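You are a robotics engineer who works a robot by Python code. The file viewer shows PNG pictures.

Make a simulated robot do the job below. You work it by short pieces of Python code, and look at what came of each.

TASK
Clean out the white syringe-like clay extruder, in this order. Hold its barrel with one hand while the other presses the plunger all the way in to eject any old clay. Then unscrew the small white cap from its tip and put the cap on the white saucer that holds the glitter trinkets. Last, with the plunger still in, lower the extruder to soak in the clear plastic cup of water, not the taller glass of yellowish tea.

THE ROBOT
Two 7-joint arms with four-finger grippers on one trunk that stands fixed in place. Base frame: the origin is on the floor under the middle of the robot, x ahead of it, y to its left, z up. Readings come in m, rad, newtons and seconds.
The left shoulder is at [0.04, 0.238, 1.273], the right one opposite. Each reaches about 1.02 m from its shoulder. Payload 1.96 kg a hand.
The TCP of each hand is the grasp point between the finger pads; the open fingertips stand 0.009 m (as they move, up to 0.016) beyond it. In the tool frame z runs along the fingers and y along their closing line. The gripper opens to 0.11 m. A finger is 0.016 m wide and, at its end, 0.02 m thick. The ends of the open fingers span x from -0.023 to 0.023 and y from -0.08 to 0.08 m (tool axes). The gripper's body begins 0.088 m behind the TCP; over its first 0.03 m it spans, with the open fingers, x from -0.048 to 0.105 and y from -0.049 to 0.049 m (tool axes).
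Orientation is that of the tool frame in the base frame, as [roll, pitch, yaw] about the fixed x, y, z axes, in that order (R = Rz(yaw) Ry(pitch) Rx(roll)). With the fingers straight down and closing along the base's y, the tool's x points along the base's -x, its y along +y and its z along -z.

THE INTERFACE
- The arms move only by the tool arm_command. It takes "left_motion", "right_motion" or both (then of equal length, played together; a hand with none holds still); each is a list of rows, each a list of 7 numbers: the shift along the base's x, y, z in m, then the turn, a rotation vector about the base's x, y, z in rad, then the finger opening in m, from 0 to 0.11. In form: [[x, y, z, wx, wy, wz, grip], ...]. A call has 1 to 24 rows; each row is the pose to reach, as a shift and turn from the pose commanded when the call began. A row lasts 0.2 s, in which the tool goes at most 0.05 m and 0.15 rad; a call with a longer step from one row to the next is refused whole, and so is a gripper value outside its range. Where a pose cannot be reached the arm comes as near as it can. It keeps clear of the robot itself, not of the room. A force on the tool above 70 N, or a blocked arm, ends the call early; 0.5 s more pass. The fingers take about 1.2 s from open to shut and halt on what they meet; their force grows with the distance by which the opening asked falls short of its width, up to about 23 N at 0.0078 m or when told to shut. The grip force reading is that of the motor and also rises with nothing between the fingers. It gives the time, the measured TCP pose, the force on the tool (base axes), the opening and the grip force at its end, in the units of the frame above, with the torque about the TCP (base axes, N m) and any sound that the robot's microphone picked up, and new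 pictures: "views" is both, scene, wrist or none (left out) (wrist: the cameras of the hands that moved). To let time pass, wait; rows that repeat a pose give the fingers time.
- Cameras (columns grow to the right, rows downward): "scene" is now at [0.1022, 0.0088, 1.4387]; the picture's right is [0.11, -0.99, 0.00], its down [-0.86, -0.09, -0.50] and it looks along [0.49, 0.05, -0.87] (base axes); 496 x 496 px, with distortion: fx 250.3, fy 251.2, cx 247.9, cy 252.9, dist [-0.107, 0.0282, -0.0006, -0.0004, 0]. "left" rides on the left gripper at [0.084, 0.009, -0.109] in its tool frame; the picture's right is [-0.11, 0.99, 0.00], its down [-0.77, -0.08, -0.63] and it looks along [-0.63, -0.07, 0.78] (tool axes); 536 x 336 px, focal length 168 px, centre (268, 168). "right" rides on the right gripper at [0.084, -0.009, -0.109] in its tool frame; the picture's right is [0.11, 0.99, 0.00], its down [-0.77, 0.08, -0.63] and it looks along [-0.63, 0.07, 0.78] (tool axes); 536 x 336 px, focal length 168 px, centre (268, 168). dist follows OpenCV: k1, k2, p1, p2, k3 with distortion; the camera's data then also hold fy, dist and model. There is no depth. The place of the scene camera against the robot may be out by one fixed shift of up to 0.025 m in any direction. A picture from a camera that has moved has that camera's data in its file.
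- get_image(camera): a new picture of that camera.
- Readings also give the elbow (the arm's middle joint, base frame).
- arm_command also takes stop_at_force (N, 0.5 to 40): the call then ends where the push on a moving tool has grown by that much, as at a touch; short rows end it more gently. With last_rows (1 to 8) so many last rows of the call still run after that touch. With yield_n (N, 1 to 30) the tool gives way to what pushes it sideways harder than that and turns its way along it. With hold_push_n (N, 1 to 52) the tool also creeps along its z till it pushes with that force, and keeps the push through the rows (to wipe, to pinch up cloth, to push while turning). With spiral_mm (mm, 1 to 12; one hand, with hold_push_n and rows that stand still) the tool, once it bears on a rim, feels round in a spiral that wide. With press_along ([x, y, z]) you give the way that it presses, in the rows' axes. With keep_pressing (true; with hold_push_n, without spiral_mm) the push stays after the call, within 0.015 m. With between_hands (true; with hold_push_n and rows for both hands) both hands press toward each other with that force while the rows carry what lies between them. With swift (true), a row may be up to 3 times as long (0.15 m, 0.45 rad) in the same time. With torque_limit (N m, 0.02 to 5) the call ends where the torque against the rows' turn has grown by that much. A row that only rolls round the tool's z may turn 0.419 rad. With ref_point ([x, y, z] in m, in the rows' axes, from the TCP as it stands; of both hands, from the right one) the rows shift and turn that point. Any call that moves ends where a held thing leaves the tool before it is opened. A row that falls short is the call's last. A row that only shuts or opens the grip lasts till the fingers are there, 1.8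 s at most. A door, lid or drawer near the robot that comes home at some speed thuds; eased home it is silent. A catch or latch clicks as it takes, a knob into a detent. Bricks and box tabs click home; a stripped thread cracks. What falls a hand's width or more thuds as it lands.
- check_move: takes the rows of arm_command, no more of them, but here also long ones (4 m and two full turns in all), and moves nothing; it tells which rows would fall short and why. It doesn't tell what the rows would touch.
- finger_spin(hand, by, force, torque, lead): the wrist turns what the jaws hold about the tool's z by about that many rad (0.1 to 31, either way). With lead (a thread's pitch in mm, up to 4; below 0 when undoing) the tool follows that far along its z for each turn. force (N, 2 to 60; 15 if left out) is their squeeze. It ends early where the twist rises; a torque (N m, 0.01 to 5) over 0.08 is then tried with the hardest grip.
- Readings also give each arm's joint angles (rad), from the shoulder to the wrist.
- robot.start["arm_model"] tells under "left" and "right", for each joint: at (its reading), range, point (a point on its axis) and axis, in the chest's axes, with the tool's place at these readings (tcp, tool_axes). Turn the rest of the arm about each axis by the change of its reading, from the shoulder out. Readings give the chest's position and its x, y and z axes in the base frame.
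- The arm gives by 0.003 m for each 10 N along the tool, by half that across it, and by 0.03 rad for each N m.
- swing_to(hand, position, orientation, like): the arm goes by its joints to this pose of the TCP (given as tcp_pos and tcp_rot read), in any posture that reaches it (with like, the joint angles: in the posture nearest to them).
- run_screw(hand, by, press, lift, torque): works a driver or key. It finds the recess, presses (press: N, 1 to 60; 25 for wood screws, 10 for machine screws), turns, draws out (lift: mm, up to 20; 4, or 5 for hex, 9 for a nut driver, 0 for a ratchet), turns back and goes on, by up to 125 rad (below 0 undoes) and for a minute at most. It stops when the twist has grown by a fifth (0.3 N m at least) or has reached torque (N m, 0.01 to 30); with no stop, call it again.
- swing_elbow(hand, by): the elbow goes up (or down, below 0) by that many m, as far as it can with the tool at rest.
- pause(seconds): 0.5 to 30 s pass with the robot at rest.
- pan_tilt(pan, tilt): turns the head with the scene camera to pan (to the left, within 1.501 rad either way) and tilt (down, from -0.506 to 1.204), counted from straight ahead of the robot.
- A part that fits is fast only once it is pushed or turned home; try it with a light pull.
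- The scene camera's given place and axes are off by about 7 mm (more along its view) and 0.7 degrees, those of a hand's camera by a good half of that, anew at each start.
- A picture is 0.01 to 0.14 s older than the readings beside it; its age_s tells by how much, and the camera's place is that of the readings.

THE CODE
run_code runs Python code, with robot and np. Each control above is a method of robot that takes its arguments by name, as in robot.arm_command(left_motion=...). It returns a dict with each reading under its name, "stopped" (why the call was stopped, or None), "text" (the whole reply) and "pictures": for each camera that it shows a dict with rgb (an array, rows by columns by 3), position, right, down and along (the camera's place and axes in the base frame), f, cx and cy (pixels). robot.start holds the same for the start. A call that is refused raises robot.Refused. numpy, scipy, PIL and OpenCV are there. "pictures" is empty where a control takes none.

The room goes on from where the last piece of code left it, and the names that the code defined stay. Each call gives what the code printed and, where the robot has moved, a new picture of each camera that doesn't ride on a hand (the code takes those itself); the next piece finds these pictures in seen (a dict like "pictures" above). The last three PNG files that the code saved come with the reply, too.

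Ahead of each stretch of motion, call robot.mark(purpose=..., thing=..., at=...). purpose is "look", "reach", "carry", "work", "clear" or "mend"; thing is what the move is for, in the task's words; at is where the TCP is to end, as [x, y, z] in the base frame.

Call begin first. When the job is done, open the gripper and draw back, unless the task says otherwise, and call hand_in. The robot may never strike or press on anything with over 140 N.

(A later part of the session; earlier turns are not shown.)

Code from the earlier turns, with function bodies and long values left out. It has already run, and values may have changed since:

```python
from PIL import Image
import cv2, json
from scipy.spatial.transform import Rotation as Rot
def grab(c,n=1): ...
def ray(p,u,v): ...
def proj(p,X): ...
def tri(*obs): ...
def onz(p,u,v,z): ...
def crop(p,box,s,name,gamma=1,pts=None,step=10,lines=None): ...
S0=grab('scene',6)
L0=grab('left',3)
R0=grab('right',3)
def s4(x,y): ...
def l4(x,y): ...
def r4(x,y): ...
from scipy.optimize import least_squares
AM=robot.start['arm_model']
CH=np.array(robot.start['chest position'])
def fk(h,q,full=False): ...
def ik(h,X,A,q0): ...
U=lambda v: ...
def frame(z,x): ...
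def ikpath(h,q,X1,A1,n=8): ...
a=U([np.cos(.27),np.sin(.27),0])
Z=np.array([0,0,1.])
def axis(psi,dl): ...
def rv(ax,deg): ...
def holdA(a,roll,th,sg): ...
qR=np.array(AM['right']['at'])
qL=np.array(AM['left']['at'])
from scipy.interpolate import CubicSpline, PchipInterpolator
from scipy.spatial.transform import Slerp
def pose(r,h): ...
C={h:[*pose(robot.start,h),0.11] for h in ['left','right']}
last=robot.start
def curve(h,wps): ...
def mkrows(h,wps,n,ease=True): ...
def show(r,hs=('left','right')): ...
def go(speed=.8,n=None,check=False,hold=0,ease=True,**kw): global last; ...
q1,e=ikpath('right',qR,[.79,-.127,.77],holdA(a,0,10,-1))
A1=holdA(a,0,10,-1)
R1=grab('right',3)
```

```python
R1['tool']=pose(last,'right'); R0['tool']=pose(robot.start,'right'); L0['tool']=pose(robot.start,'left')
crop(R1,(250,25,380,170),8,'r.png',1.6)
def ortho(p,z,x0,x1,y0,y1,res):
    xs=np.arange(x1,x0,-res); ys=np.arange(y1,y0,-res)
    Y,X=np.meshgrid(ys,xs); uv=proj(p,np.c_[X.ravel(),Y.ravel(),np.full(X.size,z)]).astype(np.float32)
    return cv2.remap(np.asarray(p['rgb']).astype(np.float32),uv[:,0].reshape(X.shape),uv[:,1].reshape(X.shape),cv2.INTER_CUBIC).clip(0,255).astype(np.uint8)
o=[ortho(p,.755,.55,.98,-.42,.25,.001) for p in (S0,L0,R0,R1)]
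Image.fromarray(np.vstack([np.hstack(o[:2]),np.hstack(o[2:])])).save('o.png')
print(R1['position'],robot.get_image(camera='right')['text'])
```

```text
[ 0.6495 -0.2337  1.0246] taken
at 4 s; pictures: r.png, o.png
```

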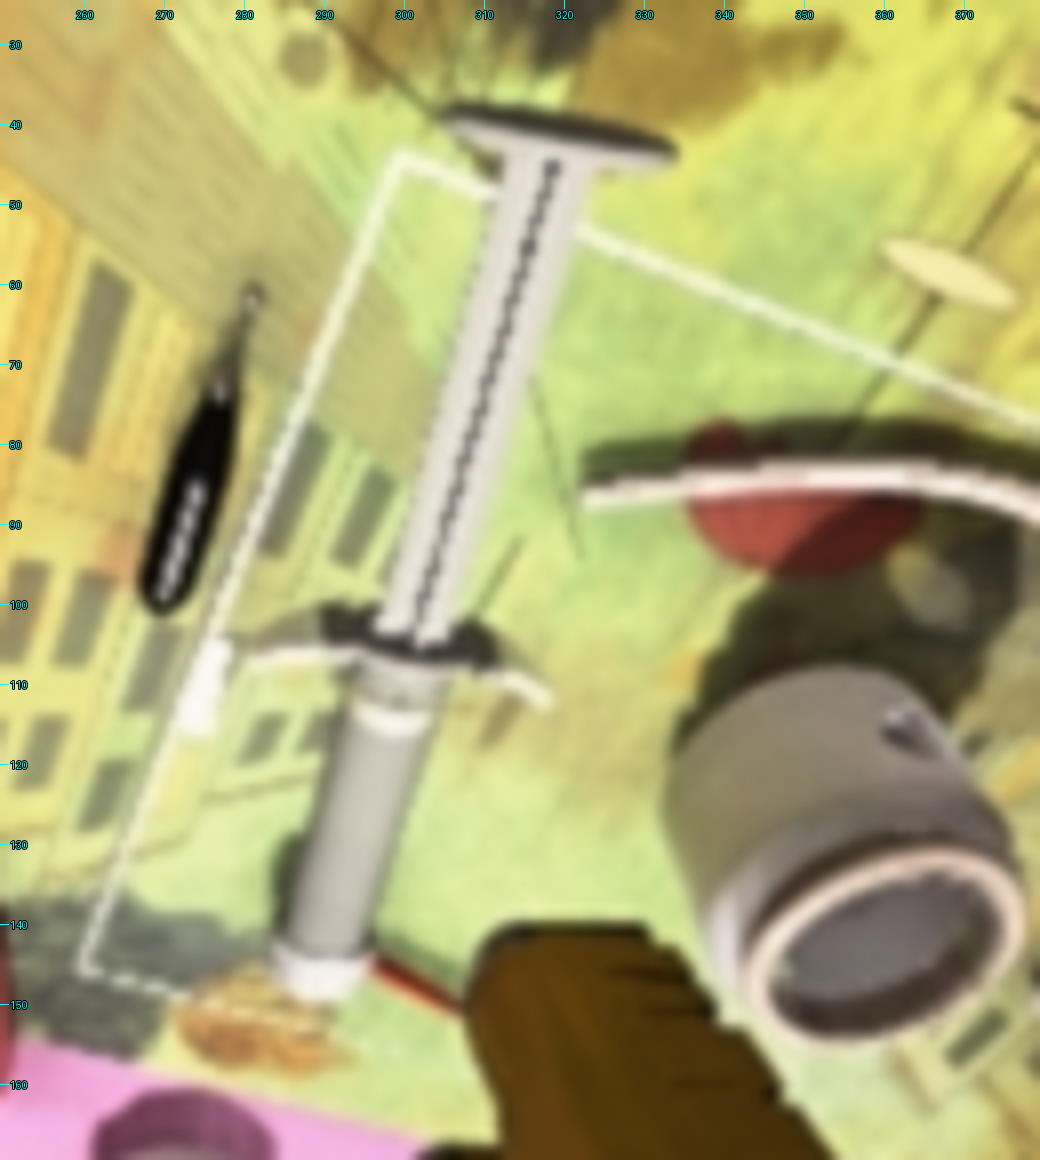

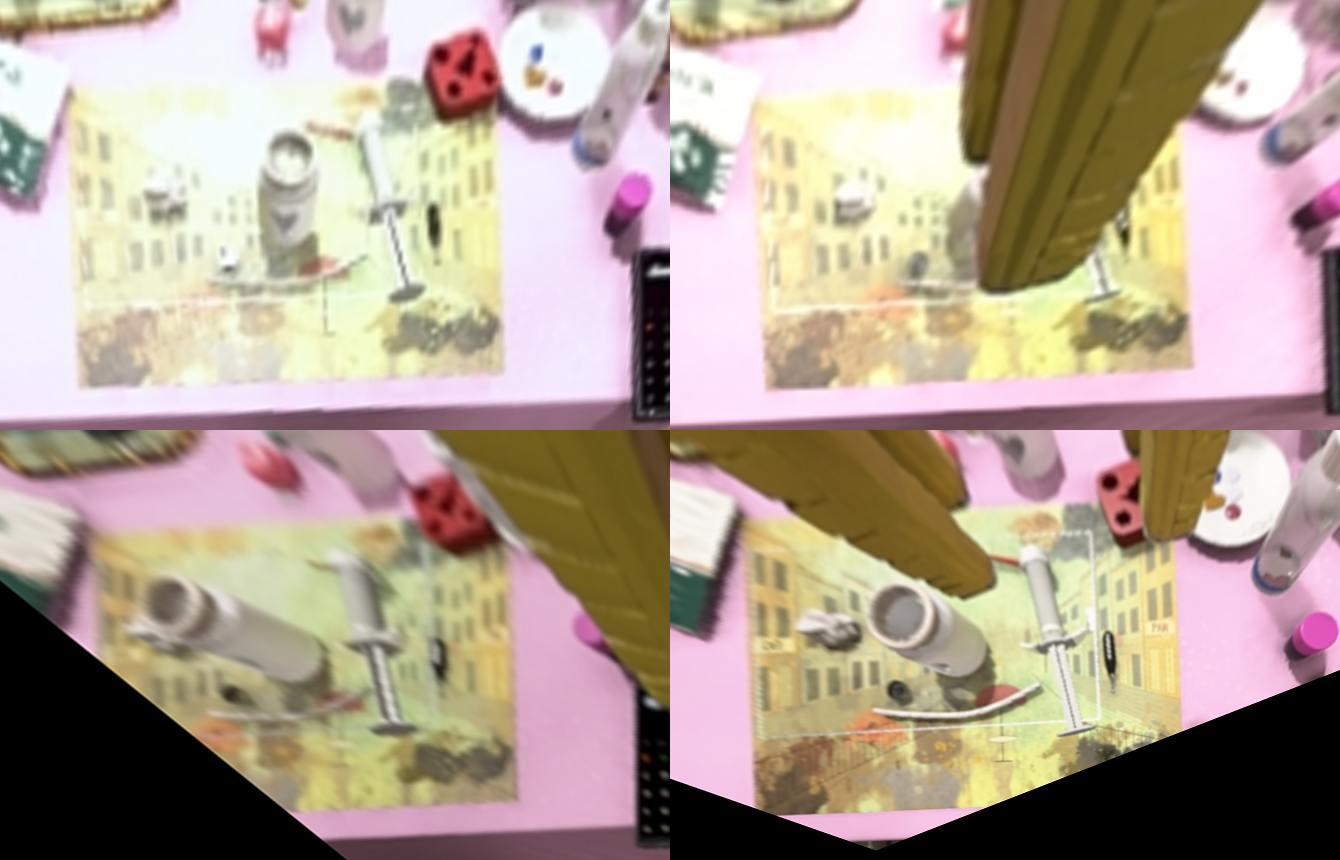

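```python
a=axis(15,0); A1=holdA(a,0,10,-1)
robot.mark(purpose='reach',thing='clay extruder barrel',at=[.788,-.126,.83])
r=go(right=[([.777,-.137,.875],A1,.055),([.788,-.126,.83],A1,.05)],speed=.6)
def snap(h,n=3):
    p=grab(h,n); p['tool']=pose(last,h); return p
R2=snap('right')
crop(R2,(0,0,536,336),2.6,'r.png',1.2,step=20)
crop(R2,(200,0,350,190),6,'r2.png',1.6)
```

```text
t 5.6 stopped None []
left [0.4736, 0.2308, 1.1543] [-3.14, 0.0, -3.029] F [0.4, 0.8, -0.1] T [-0.01, -0.01, 0.0] gap 0.1102 0.1 q [1.756, 0.852, -1.492, 2.128, -2.058, 2.084, -2.44] el [0.3555, 0.5488, 1.3337]
right [0.788, -0.126, 0.8297] [3.14, 0.172, -2.883] F [-0.4, -0.2, 0.0] T [0.0, 0.01, 0.0] gap 0.0516 3.2 q [0.937, -0.265, 0.337, 0.81, 2.182, 1.847, 2.25] el [0.4067, -0.1317, 1.0425]
at 6 s; pictures: scene, r.png, r2.png
```

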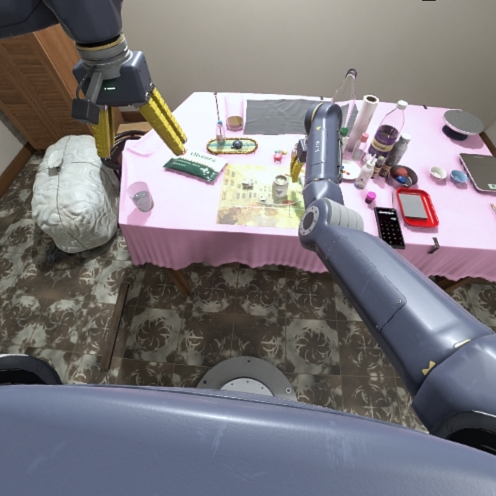

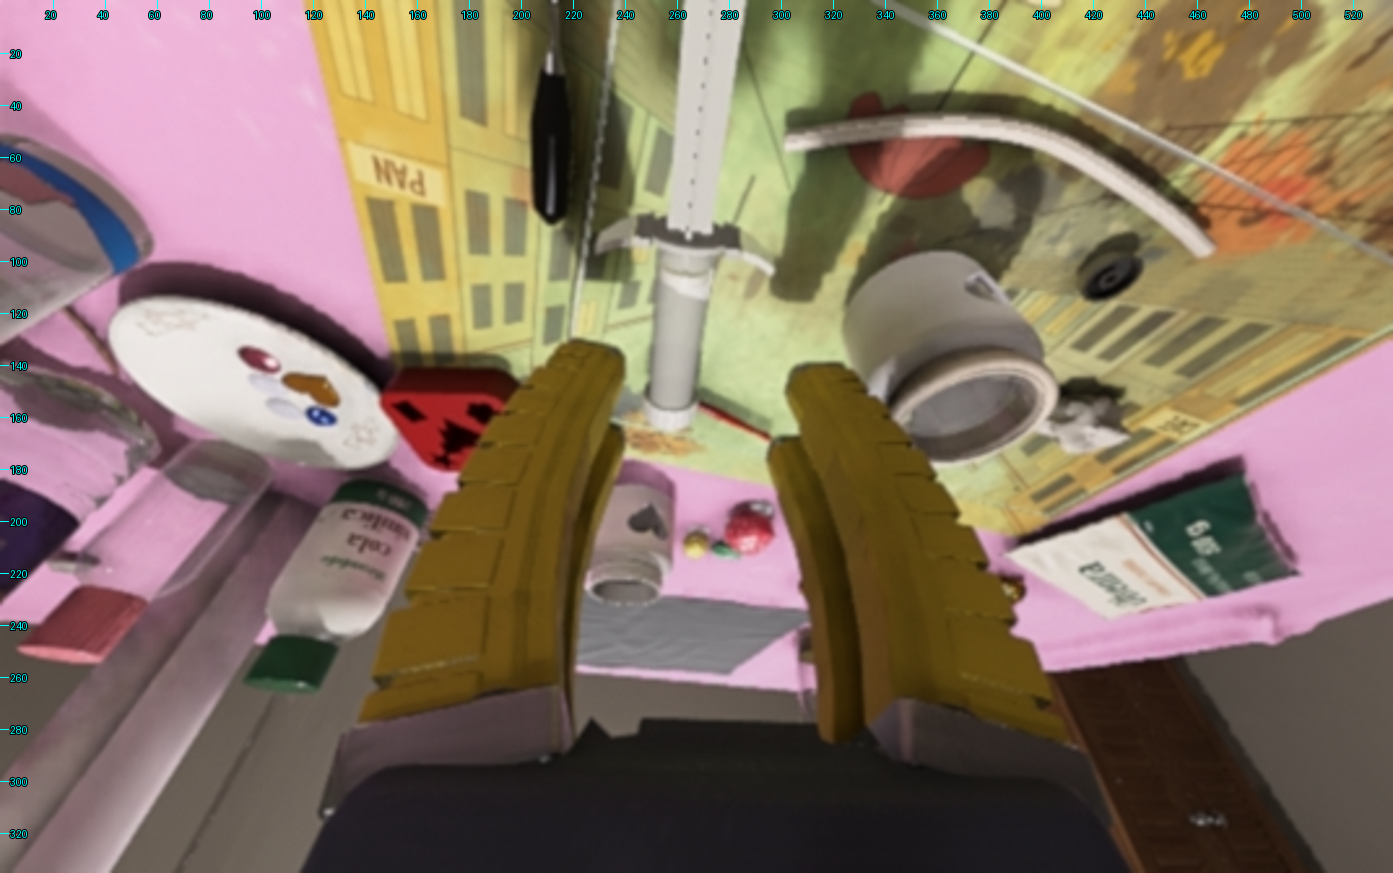

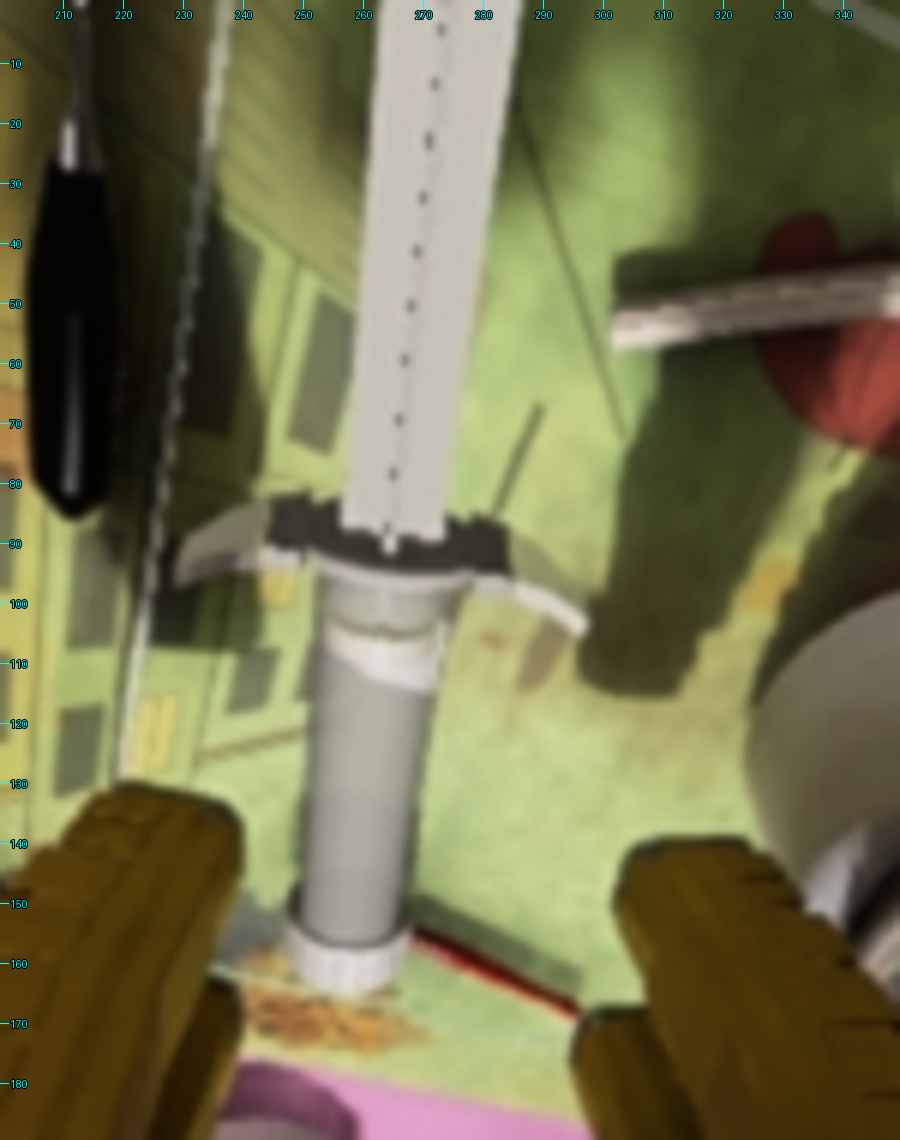

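```python
for p in (R0,R1,R2): p['cam']='right'
L0['cam']='left'; S0['cam']='scene'
CAL={c:np.zeros(6) for c in ['scene','left','right']}
def cal(p,c=None):
    c=CAL[p['cam']] if c is None else c
    M=np.c_[p['right'],p['down'],p['along']]; M2=M@Rot.from_rotvec(c[3:]).as_matrix()
    q=dict(p); q.update(position=p['position']+M@c[:3],right=M2[:,0],down=M2[:,1],along=M2[:,2]); return q
def snap(h,n=3):
    p=grab(h,n); p['cam']=h
    p['tools']={k:pose(last,k) for k in ['left','right']}
    if h!='scene': p['tool']=pose(last,h)
    return p
ZT=.755
def match(pa,pb,z,thr=.8,w=22,s=30,blur=1.5,box=(.58,.92,-.30,.22),stepp=25):
    x0,x1,y0,y1=box; res=.001
    ca,cb=cal(pa),cal(pb)
    def pre(p):
        g=ortho(p,z,x0,x1,y0,y1,res); m=(g.sum(2)>0); g=g.astype(np.float32)
        return cv2.GaussianBlur(g,(0,0),blur)-cv2.GaussianBlur(g,(0,0),7),m
    (A,ma),(B,mb)=pre(ca),pre(cb); out=[]
    for i in range(w+s,A.shape[0]-w-s,stepp):
        for j in range(w+s,A.shape[1]-w-s,stepp):
            if not ma[i-w:i+w+1,j-w:j+w+1].all() or not mb[i-w:i+w+1,j-w:j+w+1].all(): continue
            m=cv2.matchTemplate(B[i-w-s:i+w+s+1,j-w-s:j+w+s+1],A[i-w:i+w+1,j-w:j+w+1],cv2.TM_CCOEFF_NORMED)
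            k,l=np.unravel_index(m.argmax(),m.shape)
            if m[k,l]<thr or k in(0,2*s) or l in (0,2*s): continue
            dk=.5*(m[k-1,l]-m[k+1,l])/(m[k-1,l]-2*m[k,l]+m[k+1,l]); dl=.5*(m[k,l-1]-m[k,l+1])/(m[k,l-1]-2*m[k,l]+m[k,l+1])
            out.append((proj(ca,[x1-i*res,y1-j*res,z]),proj(cb,[x1-(i+k+dk-s)*res,y1-(j+l+dl-s)*res,z])))
    return pa,pb,np.array([o[0] for o in out]),np.array([o[1] for o in out])
def normc(p,uv):
    if 'dist' in p:
        K=np.array([[p['f'],0,p['cx']],[0,p['fy'],p['cy']],[0,0,1.]])
        return cv2.undistortPointsIter(uv.reshape(-1,1,2).astype(float),K,np.array(p['dist'],float),None,None,(3,50,1e-9)).reshape(-1,2)
    return (uv-[p['cx'],p['cy']])/p['f']
def onzv(p,uv,z):
    n=normc(p,uv); d=p['along']+n[:,:1]*p['right']+n[:,1:]*p['down']; return p['position']+d*(z-p['position'][2])/d[:,2:]
def BA(MM,extra=None):
    global ZT
    sig=np.r_[[.012]*3,[.012]*3,[.003]*3,[.007]*3,[.003]*3,[.007]*3]
    def f(x):
        c=dict(scene=x[:6],left=x[6:12],right=x[12:18]); out=[]
        for pa,pb,ua,ub in MM:
            if len(ua): out.append(((proj(cal(pb,c[pb['cam']]),onzv(cal(pa,c[pa['cam']]),ua,x[18]))-ub)/.3).ravel())
        r=np.concatenate(out); r=np.sign(r)*np.sqrt(np.log1p(r*r))
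        return np.r_[r,x[:18]/sig,extra(c,x[18]) if extra else []]
    s=least_squares(f,np.r_[CAL['scene'],CAL['left'],CAL['right'],ZT],x_scale=.01); x=s.x
    CAL.update(scene=x[:6],left=x[6:12],right=x[12:18]); ZT=x[18]
    sd=np.sqrt(np.diag(np.linalg.inv(s.jac.T@s.jac)))
    print([len(m[2]) for m in MM],np.median(np.abs(s.fun)),CAL,ZT,'sd',sd)
for it in range(2):
    s_=30 if it==0 else 8
    MM=[match(R2,R1,ZT,.75,s=s_,blur=.8),match(R1,R0,ZT,.7,s=s_,blur=2.5),match(R1,S0,ZT,.7,s=s_),match(R1,L0,ZT,.65,s=s_),match(S0,L0,ZT,.7,s=s_)]
    BA(MM)
c1,c2,c0,cs=cal(R1),cal(R2),cal(R0),cal(S0)
for n,o in dict(wingR=((c1,280,107.5),(c2,229.3,96.5)),wingL=((c1,318.3,112.3),(c2,297,104.5)),flangetop=((c1,300.5,107.5),(c2,263.5,95)),ribtop=((c1,301,104.5),(c2,264.3,91)),
  capstart_top=((c1,289.8,144),(c2,257.5,157.3)),capend_top=((c1,289,149.3),(c2,257,165)),capR=((c1,283.5,143),(c2,247.3,153)),capL=((c1,296,144.5),(c2,268,155)),
  thumb=((c1,319.3,41.5),(c0,469,154),(cs,312,209.6)),thumbR=((c1,304.5,39),(c0,461,154)),thumbL=((c1,334,43.8),(c0,477,154)),jar=((c1,360,142.3),(c2,374,155))).items(): print(n,*tri(*o))
```

```text
[63, 46, 71, 61, 82] 0.5353228618753552 {'scene': array([ 0.0006, -0.0036, -0.0078, -0.0086,  0.0084,  0.002 ]), 'left': array([ 0.0105, -0.0007, -0.0048, -0.0047, -0.0077,  0.0133]), 'right': array([-0.0005, -0.0043, -0.006 ,  0.006 ,  0.0046,  0.0111])} 0.7597046888338436 sd [0.0026 0.0025 0.0021 0.0025 0.0027 0.0015 0.0018 0.002  0.0019 0.0026 0.0025 0.0015 0.0021 0.0017 0.002  0.0011 0.0007 0.0012 0.0022]
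[69, 54, 87, 70, 116] 0.523383623146789 {'scene': array([-0.0015, -0.0054, -0.011 , -0.0115,  0.0095,  0.0029]), 'left': array([ 0.013 , -0.0005, -0.0059, -0.0044, -0.0099,  0.0144]), 'right': array([-0.0006, -0.0045, -0.0064,  0.0068,  0.005 ,  0.0126])} 0.7593370764052142 sd [0.0023 0.0022 0.002  0.0022 0.0023 0.0014 0.0017 0.0019 0.0018 0.0023 0.0021 0.0014 0.002  0.0016 0.0019 0.001  0.0007 0.0011 0.0022]
wingR [ 0.7638 -0.1721  0.775 ] [array([-0. ,  0.1]), array([ 0. , -0.3])]
wingL [ 0.7468 -0.113   0.7802] [array([-0. ,  0.1]), array([ 0.1, -0.2])]
flangetop [ 0.7484 -0.1446  0.7826] [array([ 0., -0.]), array([0., 0.])]
ribtop [ 0.7463 -0.1445  0.7783] [array([-0.1,  0.3]), array([ 0.2, -0.6])]
capstart_top [ 0.8206 -0.1269  0.7829] [array([0.1, 0.2]), array([-0.2, -0.4])]
capend_top [ 0.8301 -0.1242  0.7865] [array([0.1, 0.1]), array([-0.1, -0.2])]
capR [ 0.8248 -0.1381  0.7778] [array([-0.1, -0.6]), array([0.3, 0.9])]
capL [ 0.8224 -0.1124  0.774 ] [array([-0.2, -0.5]), array([0.3, 0.8])]
thumb [ 0.6678 -0.1616  0.774 ] [array([0.6, 0. ]), array([-0.2,  0.2]), array([0.1, 0.2])]
thumbR [ 0.6717 -0.1794  0.7711] [array([ 0.6, -0.8]), array([-0.4,  0.3])]
thumbL [ 0.6632 -0.1455  0.7777] [array([ 0.1, -0.1]), array([-0.,  0.])]
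jar [ 0.7509 -0.0395  0.8159] [array([ 0.7, -0.5]), array([-1.3,  0.9])]
at 6 s; pictures: none, as the robot has not moved
```

```python
def T2B(tp,v): return tp[0]+np.array(v)@tp[1].T
def B2T(tp,X): return (np.array(X)-tp[0])@tp[1]
for nm,p in [('nom',R2),('cal',c2)]:
    print(nm,B2T(R2['tool'],p['position']))
    for v in [(.015,-.0258,0),(.015,.0258,0),(-.015,-.0258,0),(-.015,.0258,0),(.023,0,.012),(-.007,0,.012),(.023,0,-.08)]: print('  ',v,proj(p,T2B(R2['tool'],v)))
crop(R2,(120,115,430,300),4.4,'r.png',.7)
for n,o in dict(wingR=((R1,280,107.5),(R2,229.3,96.5)),wingL=((R1,318.3,112.3),(R2,297,104.5)),flangetop=((R1,300.5,107.5),(R2,263.5,95)),
  capstart_top=((R1,289.8,144),(R2,257.5,157.3)),capend_top=((R1,289,149.3),(R2,257,165))).items(): print(n,*tri(*o))
for m in MM:
    X=np.array([tri((m[0],*u),(m[1],*v))[0] for u,v in zip(m[2],m[3])]); Y=np.array([tri((cal(m[0]),*u),(cal(m[1]),*v))[0] for u,v in zip(m[2],m[3])])
    print(np.percentile(X[:,2],[25,50,75]),np.percentile(Y[:,2],[25,50,75]))
print(last['chest position'],last['chest axes'],fk('right',last['right_joint angles'])[0])
```

```text
nom [ 0.0838 -0.0082 -0.1095]
   (0.015, -0.0258, 0) [235.5272 145.1347]
   (0.015, 0.0258, 0) [302.493  151.3077]
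   (-0.015, -0.0258, 0) [236.0416 174.7791]
   (-0.015, 0.0258, 0) [294.558  179.5071]
   (0.023, 0, 0.012) [270.51  131.549]
   (-0.007, 0, 0.012) [266.6726 161.7059]
   (0.023, 0, -0.08) [272.8178 247.4328]
cal [ 0.0913 -0.0095 -0.1116]
   (0.015, -0.0258, 0) [236.7452 153.434 ]
   (0.015, 0.0258, 0) [300.5446 158.3647]
   (-0.015, -0.0258, 0) [237.2733 181.0094]
   (-0.015, 0.0258, 0) [293.4253 184.7144]
   (0.023, 0, 0.012) [269.8572 139.8038]
   (-0.007, 0, 0.012) [266.4674 167.9027]
   (0.023, 0, -0.08) [273.9698 252.412 ]
wingR [ 0.7743 -0.17    0.7725] [array([ 0., -0.]), array([0., 0.])]
wingL [ 0.7582 -0.1087  0.7735] [array([ 0., -0.]), array([-0. ,  0.1])]
flangetop [ 0.7589 -0.1419  0.7788] [array([ 0.1, -0.2]), array([-0.1,  0.3])]
capstart_top [ 0.8322 -0.1235  0.7799] [array([0.1, 0.3]), array([-0.2, -0.5])]
capend_top [ 0.8416 -0.1208  0.7838] [array([0.1, 0.2]), array([-0.2, -0.3])]
[0.7561 0.7591 0.7672] [0.7565 0.7593 0.7642]
[0.7447 0.7503 0.7521] [0.7582 0.7588 0.7602]
[0.745  0.7497 0.7505] [0.7586 0.7592 0.7599]
[0.7595 0.7603 0.7613] [0.759  0.7595 0.7599]
[0.7806 0.786  0.7885] [0.7586 0.7594 0.76  ]
[0.0001, -0.0006, 1.274] [[1.0, 0.0, 0.0], [0.0, 1.0, 0.0], [0.0, 0.0, 1.0]] [ 0.788  -0.1271  0.8314]
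at 6 s; pictures: r.png
```

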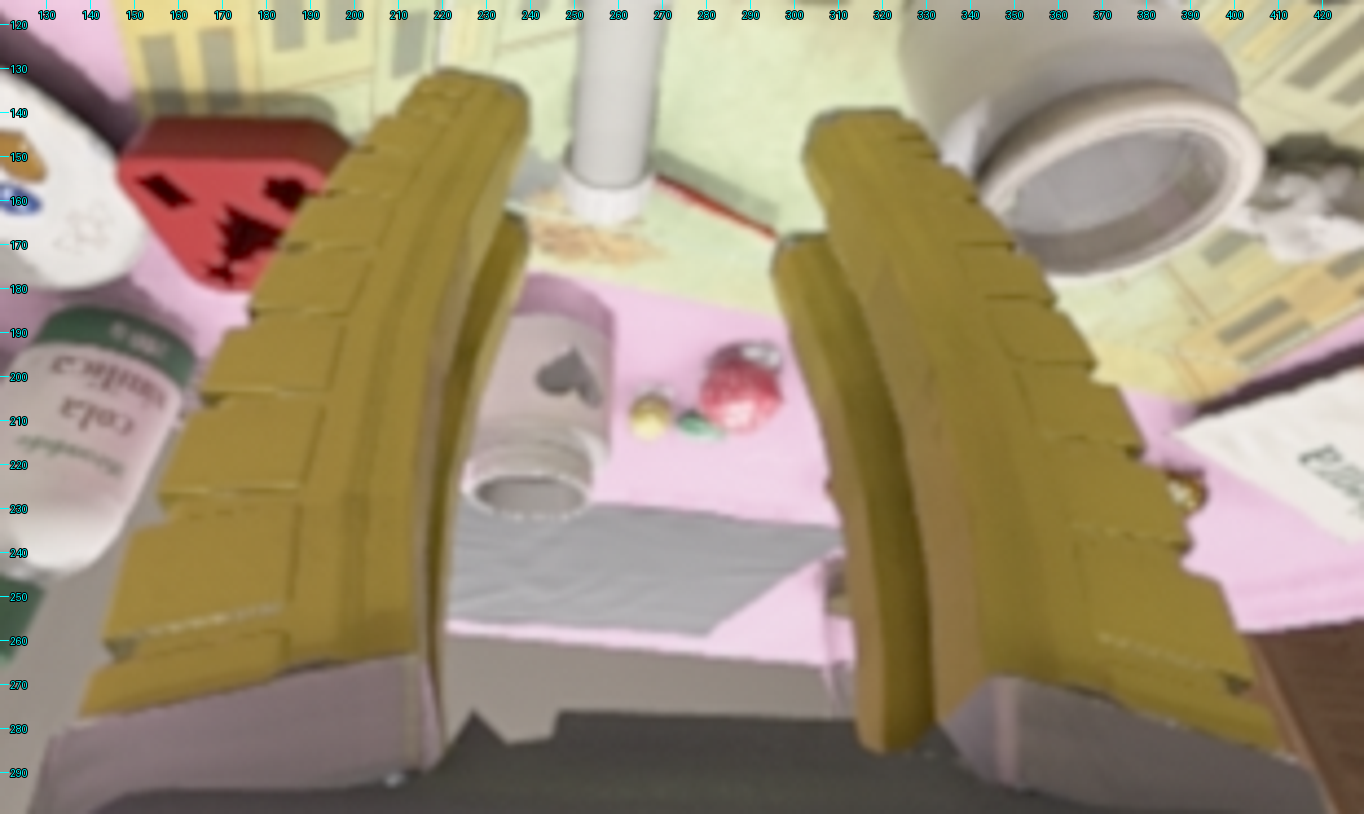

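```python
CAL={c:np.r_[CAL[c][:6],0,0] for c in CAL}
def cal(p,c=None):
    c=CAL[p['cam']] if c is None else c
    M=np.c_[p['right'],p['down'],p['along']]; M2=M@Rot.from_rotvec(c[3:6]).as_matrix()
    q=dict(p); q.update(position=p['position']+M@c[:3],right=M2[:,0],down=M2[:,1],along=M2[:,2])
    q['f']=p['f']*(1+c[6]); q['fy']=p.get('fy',p['f'])*(1+c[6]); q['dist']=np.array(p.get('dist',np.zeros(5)))+[c[7],0,0,0,0]
    q['cx']=p['cx']-.5;q['cy']=p['cy']-.5
    return q
def BA(MM,MF,extra=None):
    global ZT
    sig=np.r_[[.012]*3,[.012]*3,.005,.003,[.003]*3,[.007]*3,.015,.02,[.003]*3,[.007]*3,.015,.02]
    def f(x):
        c=dict(scene=x[:8],left=x[8:16],right=x[16:24]); out=[]
        for M_,z in ((MM,x[24]),(MF,0)):
          for pa,pb,ua,ub in M_:
            if len(ua): out.append(((proj(cal(pb,c[pb['cam']]),onzv(cal(pa,c[pa['cam']]),ua,z))-ub)/.3).ravel())
        r=np.concatenate(out); r=np.sign(r)*np.sqrt(np.log1p(r*r))*.6
        return np.r_[r,x[:24]/sig,extra(c,x[24]) if extra else []]
    s=least_squares(f,np.r_[CAL['scene'],CAL['left'],CAL['right'],ZT],x_scale=.01); x=s.x
    CAL.update(scene=x[:8],left=x[8:16],right=x[16:24]); ZT=x[24]
    sd=np.sqrt(np.diag(np.linalg.inv(s.jac.T@s.jac)))
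    print([len(m[2]) for m in MM+MF],np.median(np.abs(s.fun))/.6,ZT,sd[-1])
    for i,k in enumerate(CAL): print(k,CAL[k],sd[8*i:8*i+8])
def matchF(pa,pb,z,box,res,thr=.75,w=16,s=12,blur=1.,stepp=20):
    x0,x1,y0,y1=box
    ca,cb=cal(pa),cal(pb)
    def pre(p):
        g=ortho(p,z,x0,x1,y0,y1,res); m=(g.sum(2)>0)&((z>0)|(g[...,0].astype(int)-g[...,1]<20)); g=g.astype(np.float32)
        return cv2.GaussianBlur(g,(0,0),blur)-cv2.GaussianBlur(g,(0,0),7),m
    (A,ma),(B,mb)=pre(ca),pre(cb); out=[]
    for i in range(w+s,A.shape[0]-w-s,stepp):
        for j in range(w+s,A.shape[1]-w-s,stepp):
            if ma[i-w:i+w+1,j-w:j+w+1].mean()<.995 or mb[i-w:i+w+1,j-w:j+w+1].mean()<.995: continue
            m=cv2.matchTemplate(B[i-w-s:i+w+s+1,j-w-s:j+w+s+1],A[i-w:i+w+1,j-w:j+w+1],cv2.TM_CCOEFF_NORMED)
            k,l=np.unravel_index(m.argmax(),m.shape)
            if m[k,l]<thr or k in(0,2*s) or l in (0,2*s): continue
            dk=.5*(m[k-1,l]-m[k+1,l])/(m[k-1,l]-2*m[k,l]+m[k+1,l]); dl=.5*(m[k,l-1]-m[k,l+1])/(m[k,l-1]-2*m[k,l]+m[k,l+1])
            out.append((proj(ca,[x1-i*res,y1-j*res,z]),proj(cb,[x1-(i+k+dk-s)*res,y1-(j+l+dl-s)*res,z])))
    return pa,pb,np.array([o[0] for o in out]),np.array([o[1] for o in out])
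for it in range(2):
    fb=(0.0,1.2,-1.9,1.2)
    MF=[matchF(S0,L0,0,fb,.005),matchF(S0,R0,0,fb,.005),matchF(L0,R0,0,fb,.005)]
    MM=[match(R2,R1,ZT,.78,s=8,blur=.8,w=14,stepp=16),match(R1,R0,ZT,.78,s=8,blur=2.5),match(R1,S0,ZT,.78,s=8),match(R1,L0,ZT,.72,s=8),match(S0,L0,ZT,.78,s=8)]
    BA(MM,MF)
def extr():
  c1,c2,c0,cs=cal(R1),cal(R2),cal(R0),cal(S0)
  for n,o in dict(wingR=((c1,280,107.5),(c2,229.3,96.5)),wingL=((c1,318.3,112.3),(c2,297,104.5)),flangetop=((c1,300.5,107.5),(c2,263.5,95)),ribtop=((c1,301,104.5),(c2,264.3,91)),
  capstart_top=((c1,289.8,144),(c2,257.5,157.3)),capend_top=((c1,289,149.3),(c2,257,165)),capR=((c1,283.5,143),(c2,247.3,153)),capL=((c1,296,144.5),(c2,268,155)),
  thumb=((c1,319.3,41.5),(c0,469,154),(cs,312,209.6)),thumbR=((c1,304.5,39),(c0,461,154)),thumbL=((c1,334,43.8),(c0,477,154)),jar=((c1,360,142.3),(c2,374,155))).items(): print(n,*tri(*o))
  for v in [(.015,-.0258,0),(.015,.0258,0),(.023,0,.012),(-.007,0,.012)]: print('  ',v,proj(c2,T2B(R2['tool'],v)))
extr()
```

```text
[202, 44, 69, 66, 101, 67, 31, 32] 0.5463134121273877 0.7635404530770035 0.0015739379904949808
scene [ 0.0071 -0.0152 -0.0151 -0.0193 -0.0014  0.0013 -0.007  -0.0017] [0.002  0.0021 0.0032 0.0013 0.0017 0.0014 0.003  0.002 ]
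left [ 0.0102  0.0063 -0.0026  0.0057 -0.0072  0.0129 -0.0143 -0.0014] [0.0018 0.0019 0.0021 0.0017 0.0019 0.0012 0.0032 0.0012]
right [ 0.0006 -0.0013 -0.0076  0.0076 -0.005   0.0112 -0.0126 -0.0041] [0.0022 0.0018 0.0014 0.0011 0.0016 0.0014 0.0027 0.0007]
[202, 43, 72, 62, 97, 67, 29, 30] 0.5293909055295457 0.7631453452728132 0.0015895710385576297
scene [ 0.0073 -0.0151 -0.0151 -0.019  -0.0018  0.0012 -0.0068 -0.0016] [0.002  0.0021 0.0032 0.0013 0.0017 0.0014 0.003  0.002 ]
left [ 0.0103  0.0064 -0.0023  0.0057 -0.0071  0.0128 -0.0141 -0.0014] [0.0018 0.0019 0.0021 0.0017 0.0019 0.0012 0.0032 0.0012]
right [ 0.0005 -0.0013 -0.0069  0.0076 -0.0048  0.0113 -0.0128 -0.0041] [0.0022 0.0018 0.0014 0.0011 0.0016 0.0014 0.0027 0.0007]
wingR [ 0.7652 -0.1722  0.7773] [array([-0. ,  0.1]), array([ 0. , -0.3])]
wingL [ 0.7488 -0.1116  0.7808] [array([-0. ,  0.1]), array([ 0.1, -0.2])]
flangetop [ 0.75   -0.144   0.7843] [array([ 0., -0.]), array([0., 0.])]
ribtop [ 0.7478 -0.144   0.7799] [array([-0.1,  0.3]), array([ 0.2, -0.6])]
capstart_top [ 0.8227 -0.1266  0.7855] [array([0.1, 0.3]), array([-0.2, -0.5])]
capend_top [ 0.8322 -0.1239  0.7893] [array([0.1, 0.2]), array([-0.1, -0.3])]
capR [ 0.8269 -0.138   0.7805] [array([-0.1, -0.5]), array([0.2, 0.8])]
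capL [ 0.8247 -0.1119  0.7764] [array([-0.2, -0.5]), array([0.3, 0.7])]
thumb [ 0.6683 -0.1626  0.7788] [array([0.1, 0.1]), array([0. , 0.1]), array([0. , 0.1])]
thumbR [ 0.6723 -0.1798  0.7753] [array([ 0.3, -0.4]), array([-0.2,  0.1])]
thumbL [ 0.6638 -0.1459  0.7819] [array([-0.2,  0.2]), array([ 0.2, -0.1])]
jar [ 0.7514 -0.0398  0.8203] [array([ 0.7, -0.6]), array([-1.3,  1. ])]
   (0.015, -0.0258, 0) [237.1122 149.3563]
   (0.015, 0.0258, 0) [299.8692 154.327 ]
   (0.023, 0, 0.012) [269.6854 136.1321]
   (-0.007, 0, 0.012) [266.4681 164.201 ]
at 6 s; pictures: none, as the robot has not moved
```

```python
c2=cal(R2)
pb=[onz(c2,*uv,z) for uv,z in [((262.3,110),.775),((259.3,140),.774),((265.3,86),.776),((274.5,0),.778)]]
print(pb,np.degrees(np.arctan2(*(pb[1]-pb[3])[[1,0]])))
a=axis(13.4,0); A1=holdA(a,0,7,-1)
G=np.array([.7945,-.1328,.779])
go(right=[(G,A1,.04)],check=True)
robot.mark(purpose='reach',thing='clay extruder barrel',at=G.tolist())
r=go(right=[(G+[0,0,.013],A1,.04)],speed=.4)
R3=snap('right')
crop(R3,(170,40,370,240),5,'r.png',1.3,pts=[])
```

```text
[array([ 0.7688, -0.139 ,  0.775 ]), array([ 0.8066, -0.1299,  0.774 ]), array([ 0.7455, -0.1441,  0.776 ]), array([ 0.6928, -0.1567,  0.778 ])] 13.258559069782804
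3 every row is in reach
t 6.9 stopped None []
left [0.4736, 0.2308, 1.1543] [-3.14, 0.0, -3.029] F [0.4, 0.3, 0.0] T [-0.03, 0.0, -0.01] gap 0.1102 0.0 q [1.756, 0.852, -1.492, 2.128, -2.058, 2.084, -2.44] el [0.3555, 0.5488, 1.3337]
right [0.7939, -0.1337, 0.7907] [3.14, 0.125, -2.907] F [0.4, -0.3, 0.0] T [-0.02, 0.01, 0.01] gap 0.0412 3.6 q [1.018, -0.222, 0.4, 0.529, 2.222, 1.651, 2.405] el [0.4246, -0.1513, 1.0724]
at 7 s; pictures: scene, r.png
```

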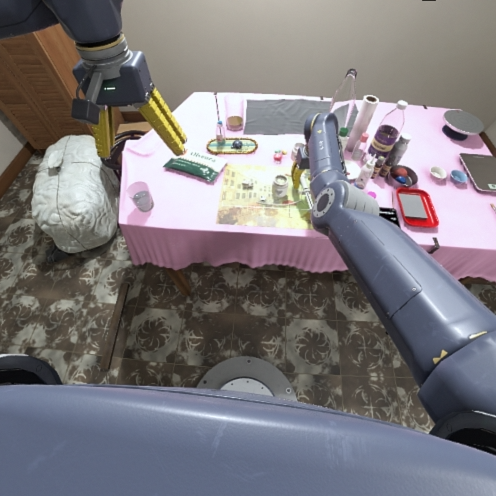

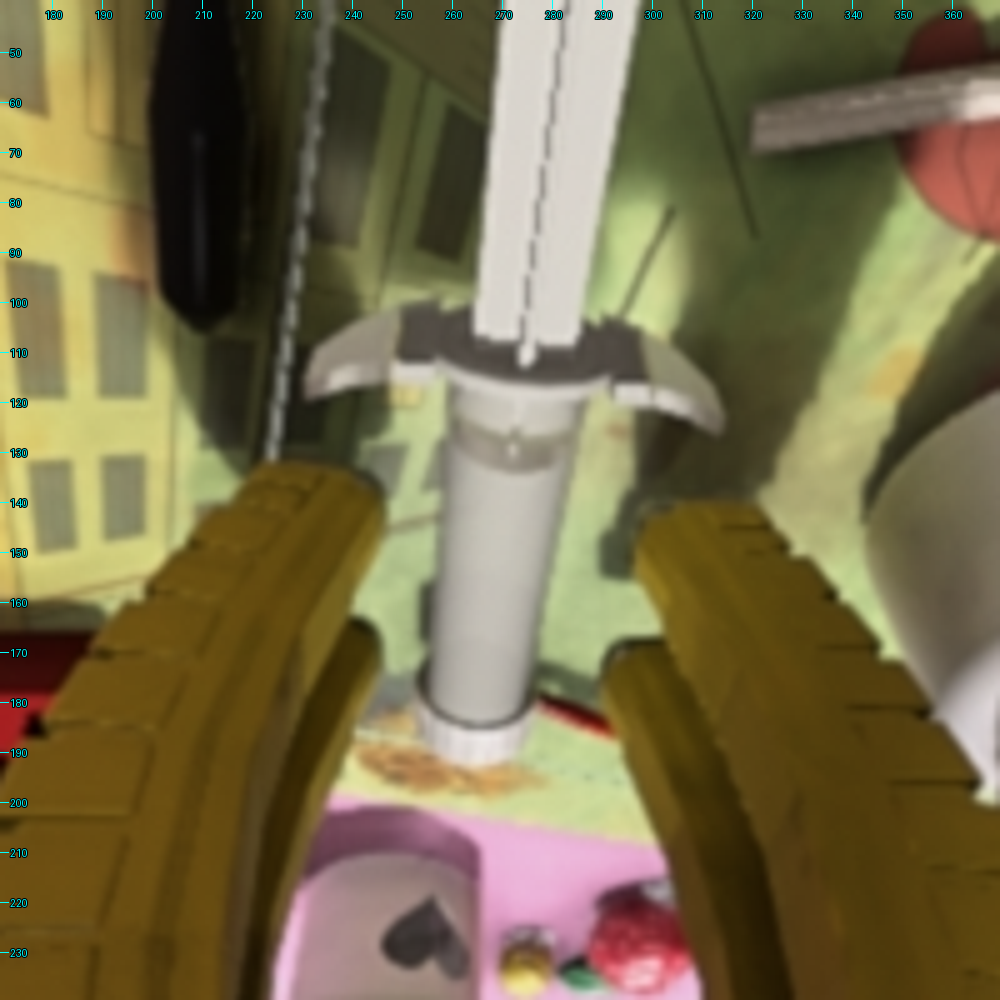

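```python
c1,c2,c3=cal(R1),cal(R2),cal(R3)
for n,o in dict(wingR=((c1,280,107.5),(c2,229.3,96.5),(c3,230.7,118.7)),wingL=((c1,318.3,112.3),(c2,297,104.5),(c3,313.7,126)),flangetop=((c1,300.5,107.5),(c2,263.5,95),(c3,274,116)),capstart_top=((c1,289.8,144),(c2,257.5,157.3),(c3,264,185.5)),capend_top=((c1,289,149.3),(c2,257,165),(c3,263.5,192.3)),line=((c1,314.7,91.5),(c2,289.5,66.7),(c3,304,80.7))).items(): print(n,*tri(*o))
G=np.array([.7948,-.1338,.775])
r=go(right=[(G,A1,.04)],n=6,ease=False,stop_at_force=3)
print(r['text'][:300])
R4=snap('right')
crop(R4,(170,40,370,240),5,'r.png',1.)
```

```text
wingR [ 0.765  -0.1722  0.7792] [array([0.1, 0.6]), array([-0.3,  0.5]), array([ 0. , -1.9])]
wingL [ 0.7463 -0.1142  0.7877] [array([0.3, 0.6]), array([-0.4,  0.2]), array([-0.1, -1.5])]
flangetop [ 0.7502 -0.1436  0.7846] [array([0.2, 0.3]), array([0.3, 0.6]), array([-0.8, -1.3])]
capstart_top [ 0.8175 -0.1287  0.7927] [array([0.7, 0.5]), array([-0.9,  0.4]), array([-0.2, -1.4])]
capend_top [ 0.8297 -0.125   0.7924] [array([0.3, 0.2]), array([-0.5,  0.1]), array([ 0. , -0.6])]
line [ 0.7283 -0.1273  0.7608] [array([-0. ,  0.2]), array([0.3, 0.4]), array([-0.4, -1. ])]
t 8.4 stopped stopped in row 5 (right hand): the force on the tool changed by as much as was asked; the commanded pose now lies on the row's line, as far along as the tool got []
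left [0.4736, 0.2308, 1.1543] [-3.14, -0.002, -3.029] F [-0.8, 0.5, 0.2] T [0.0, 0.02, -0.01] gap 0.1102 0.1 q [1.756, 0.852, -1.492, 2.128, -2.058, 2.084, -2.44] el [0.3507, 0.5493, 1.3326]
right [0.7939, -0.1347, 0.7814] [3.14, 0.125, -2.907] F [0.0, 0.3, 1.6] T [-0.01, 0.03, 0.01] gap 0.0412 3.4 q [1.025, -0.215, 0.414, 0.489, 2.229, 1.609, 2.428] el [0.4287, -0.1561, 1.0739]
time: 8.4
left_tcp_pos: [0.4736, 0.2308, 1.1543]
left_tcp_rot: [-3.14, -0.002, -3.029]
left_wrist_force: [-0.8, 0.5, 0.2]
left_ft_torque: [0.0, 0.02, -0.01]
left_finger_gap: 0.1102
left_finger_force: 0.1
left_joint angles: [1.756, 0.852, -1.492, 2.128, -2.058, 2.084, -2.44]
left_elbow: [0.3507, 0.54
at 8 s; pictures: scene, r.png
```

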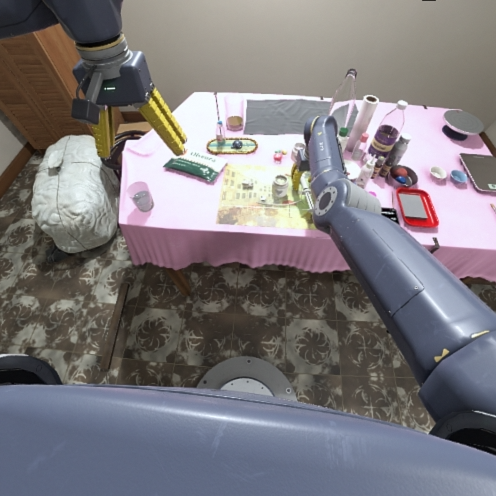

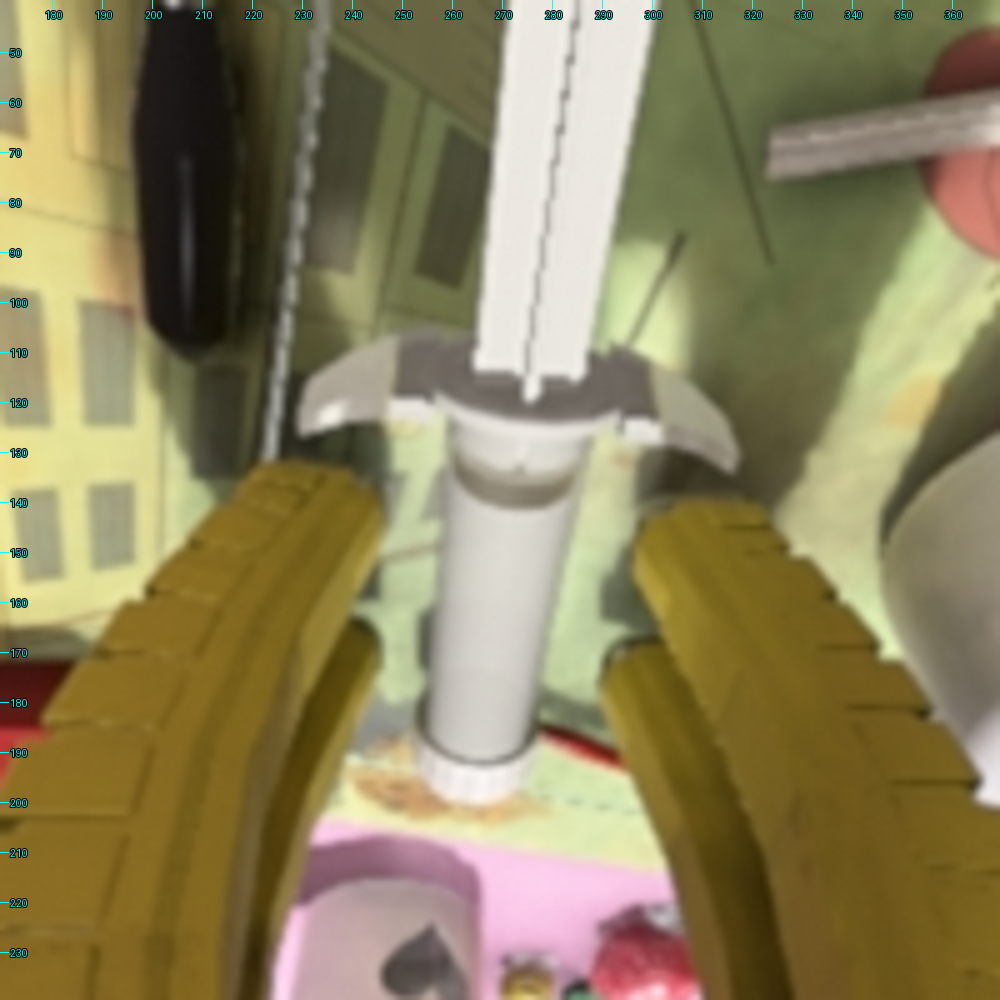

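```python
def grip(h,g,**kw):
    global last
    r=robot.arm_command(**{h+'_motion':[[0,0,0,0,0,0,g]]},**kw); C[h][2]=g; last=r; show(r,[h]); return r
r=grip('right',0.0)
R5=snap('right')
crop(R5,(170,0,370,240),4.5,'r.png',1.)
# cup fit
cs,cl=cal(S0),cal(L0)
def circ(c,r,n=(0,0,1),k=72):
    n=U(n); e1=U(np.cross(n,[.3,.5,.81])); e2=np.cross(n,e1); t=np.linspace(0,2*np.pi,k+1)[:,None]
    return np.array(c)+r*(np.cos(t)*e1+np.sin(t)*e2)
def dcirc(p,pts,c,r,n=(0,0,1)):
    q=proj(p,circ(c,r,n,120)).astype(np.float64); out=[]
    for u in np.array(pts,float):
        d=q[1:]-q[:-1]; t=np.clip(((u-q[:-1])*d).sum(1)/(d*d).sum(1),0,1); out.append(np.linalg.norm(q[:-1]+t[:,None]*d-u,axis=1).min())
    return out
sp=lambda L:[(115+x/12-.5,165+y/12-.5) for x,y in L]; lp=lambda L:[(300+x/12-.5,100+y/12-.5) for x,y in L]
rimS=sp([(140,303),(175,250),(240,205),(305,193),(360,205),(385,235)]); rimL=lp([(275,605),(310,635),(370,647),(430,637),(475,612)])
baseS=sp([(310,553),(360,567),(415,552),(455,515),(470,475)]); baseL=lp([(205,375),(222,320),(270,272),(335,253),(385,268)])
def f(x): return np.r_[dcirc(cs,rimS,[x[0],x[1],x[2]],x[3]),dcirc(cl,rimL,[x[0],x[1],x[2]],x[3]),dcirc(cs,baseS,[x[0],x[1],.762],x[4]),dcirc(cl,baseL,[x[0],x[1],.762],x[4])]
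s=least_squares(f,[.63,.43,.85,.036,.028],x_scale=.01); print(s.x,s.fun); CUP=s.x
```

```text
t 9.2 stopped stopped in row 1 (right hand): the held thing left the tool; the commanded pose is now the measured one []
right [0.7939, -0.1347, 0.7814] [3.14, 0.125, -2.907] F [0.1, 0.4, 0.4] T [-0.01, -0.01, 0.03] gap 0.0213 13.1 q [1.025, -0.215, 0.414, 0.49, 2.229, 1.609, 2.428] el [0.4258, -0.1577, 1.0732]
[0.6392 0.4323 0.8508 0.0368 0.0284] [0.0031 0.2305 0.1354 0.2196 0.2862 0.2516 0.014  0.2034 0.0836 0.0258 0.4262 0.3224 0.2565 0.2309 0.2915 0.0428 0.0195 0.0667 0.1665 0.3734 0.3455]
at 9 s; pictures: scene, r.png
```

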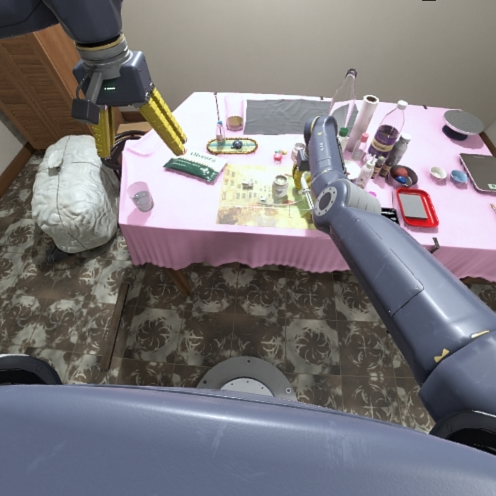

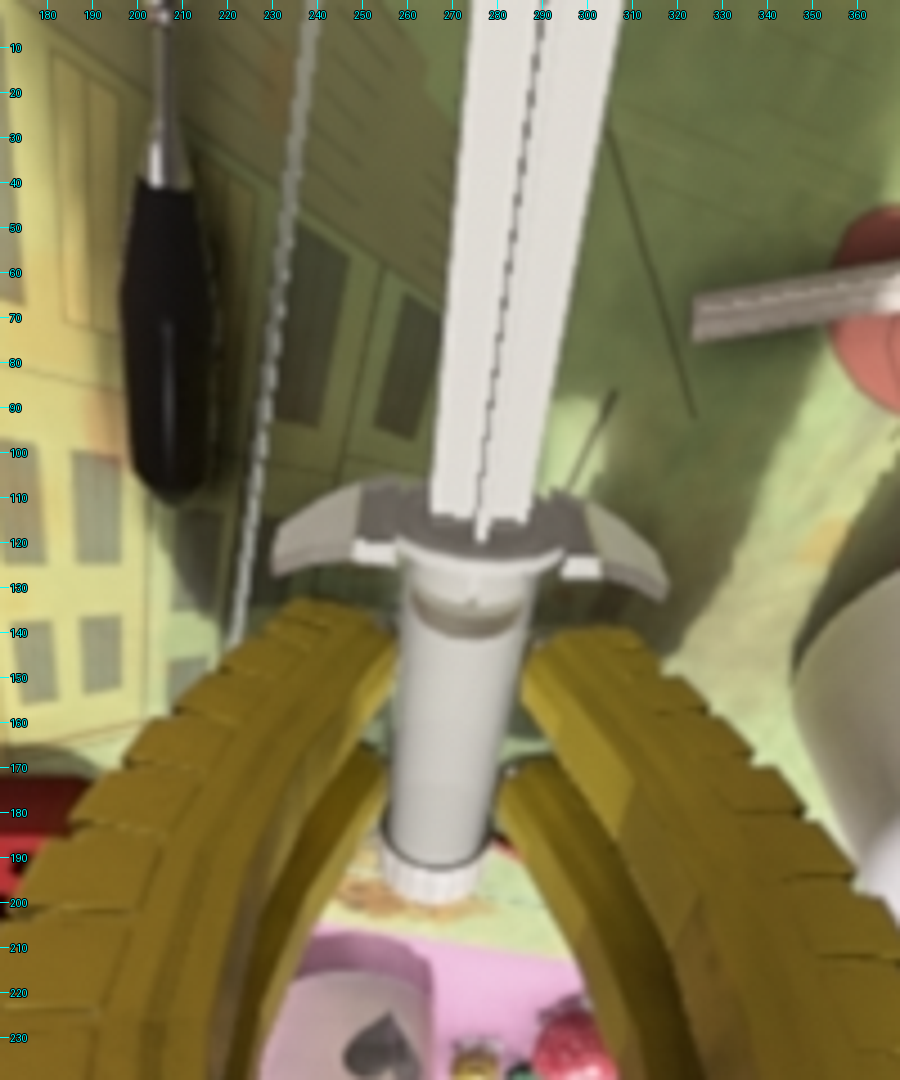

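```python
r=grip('right',0.0)
R5=snap('right')
crop(R5,(170,0,370,240),4.5,'r.png',1.)
```

```text
t 9.5 stopped None []
right [0.7935, -0.1334, 0.7826] [3.14, 0.125, -2.907] F [-0.8, 0.0, 1.5] T [0.05, -0.03, 0.0] gap 0.0201 23.4 q [1.025, -0.216, 0.414, 0.494, 2.227, 1.613, 2.424] el [0.4277, -0.1568, 1.0746]
at 10 s; pictures: scene, r.png
```

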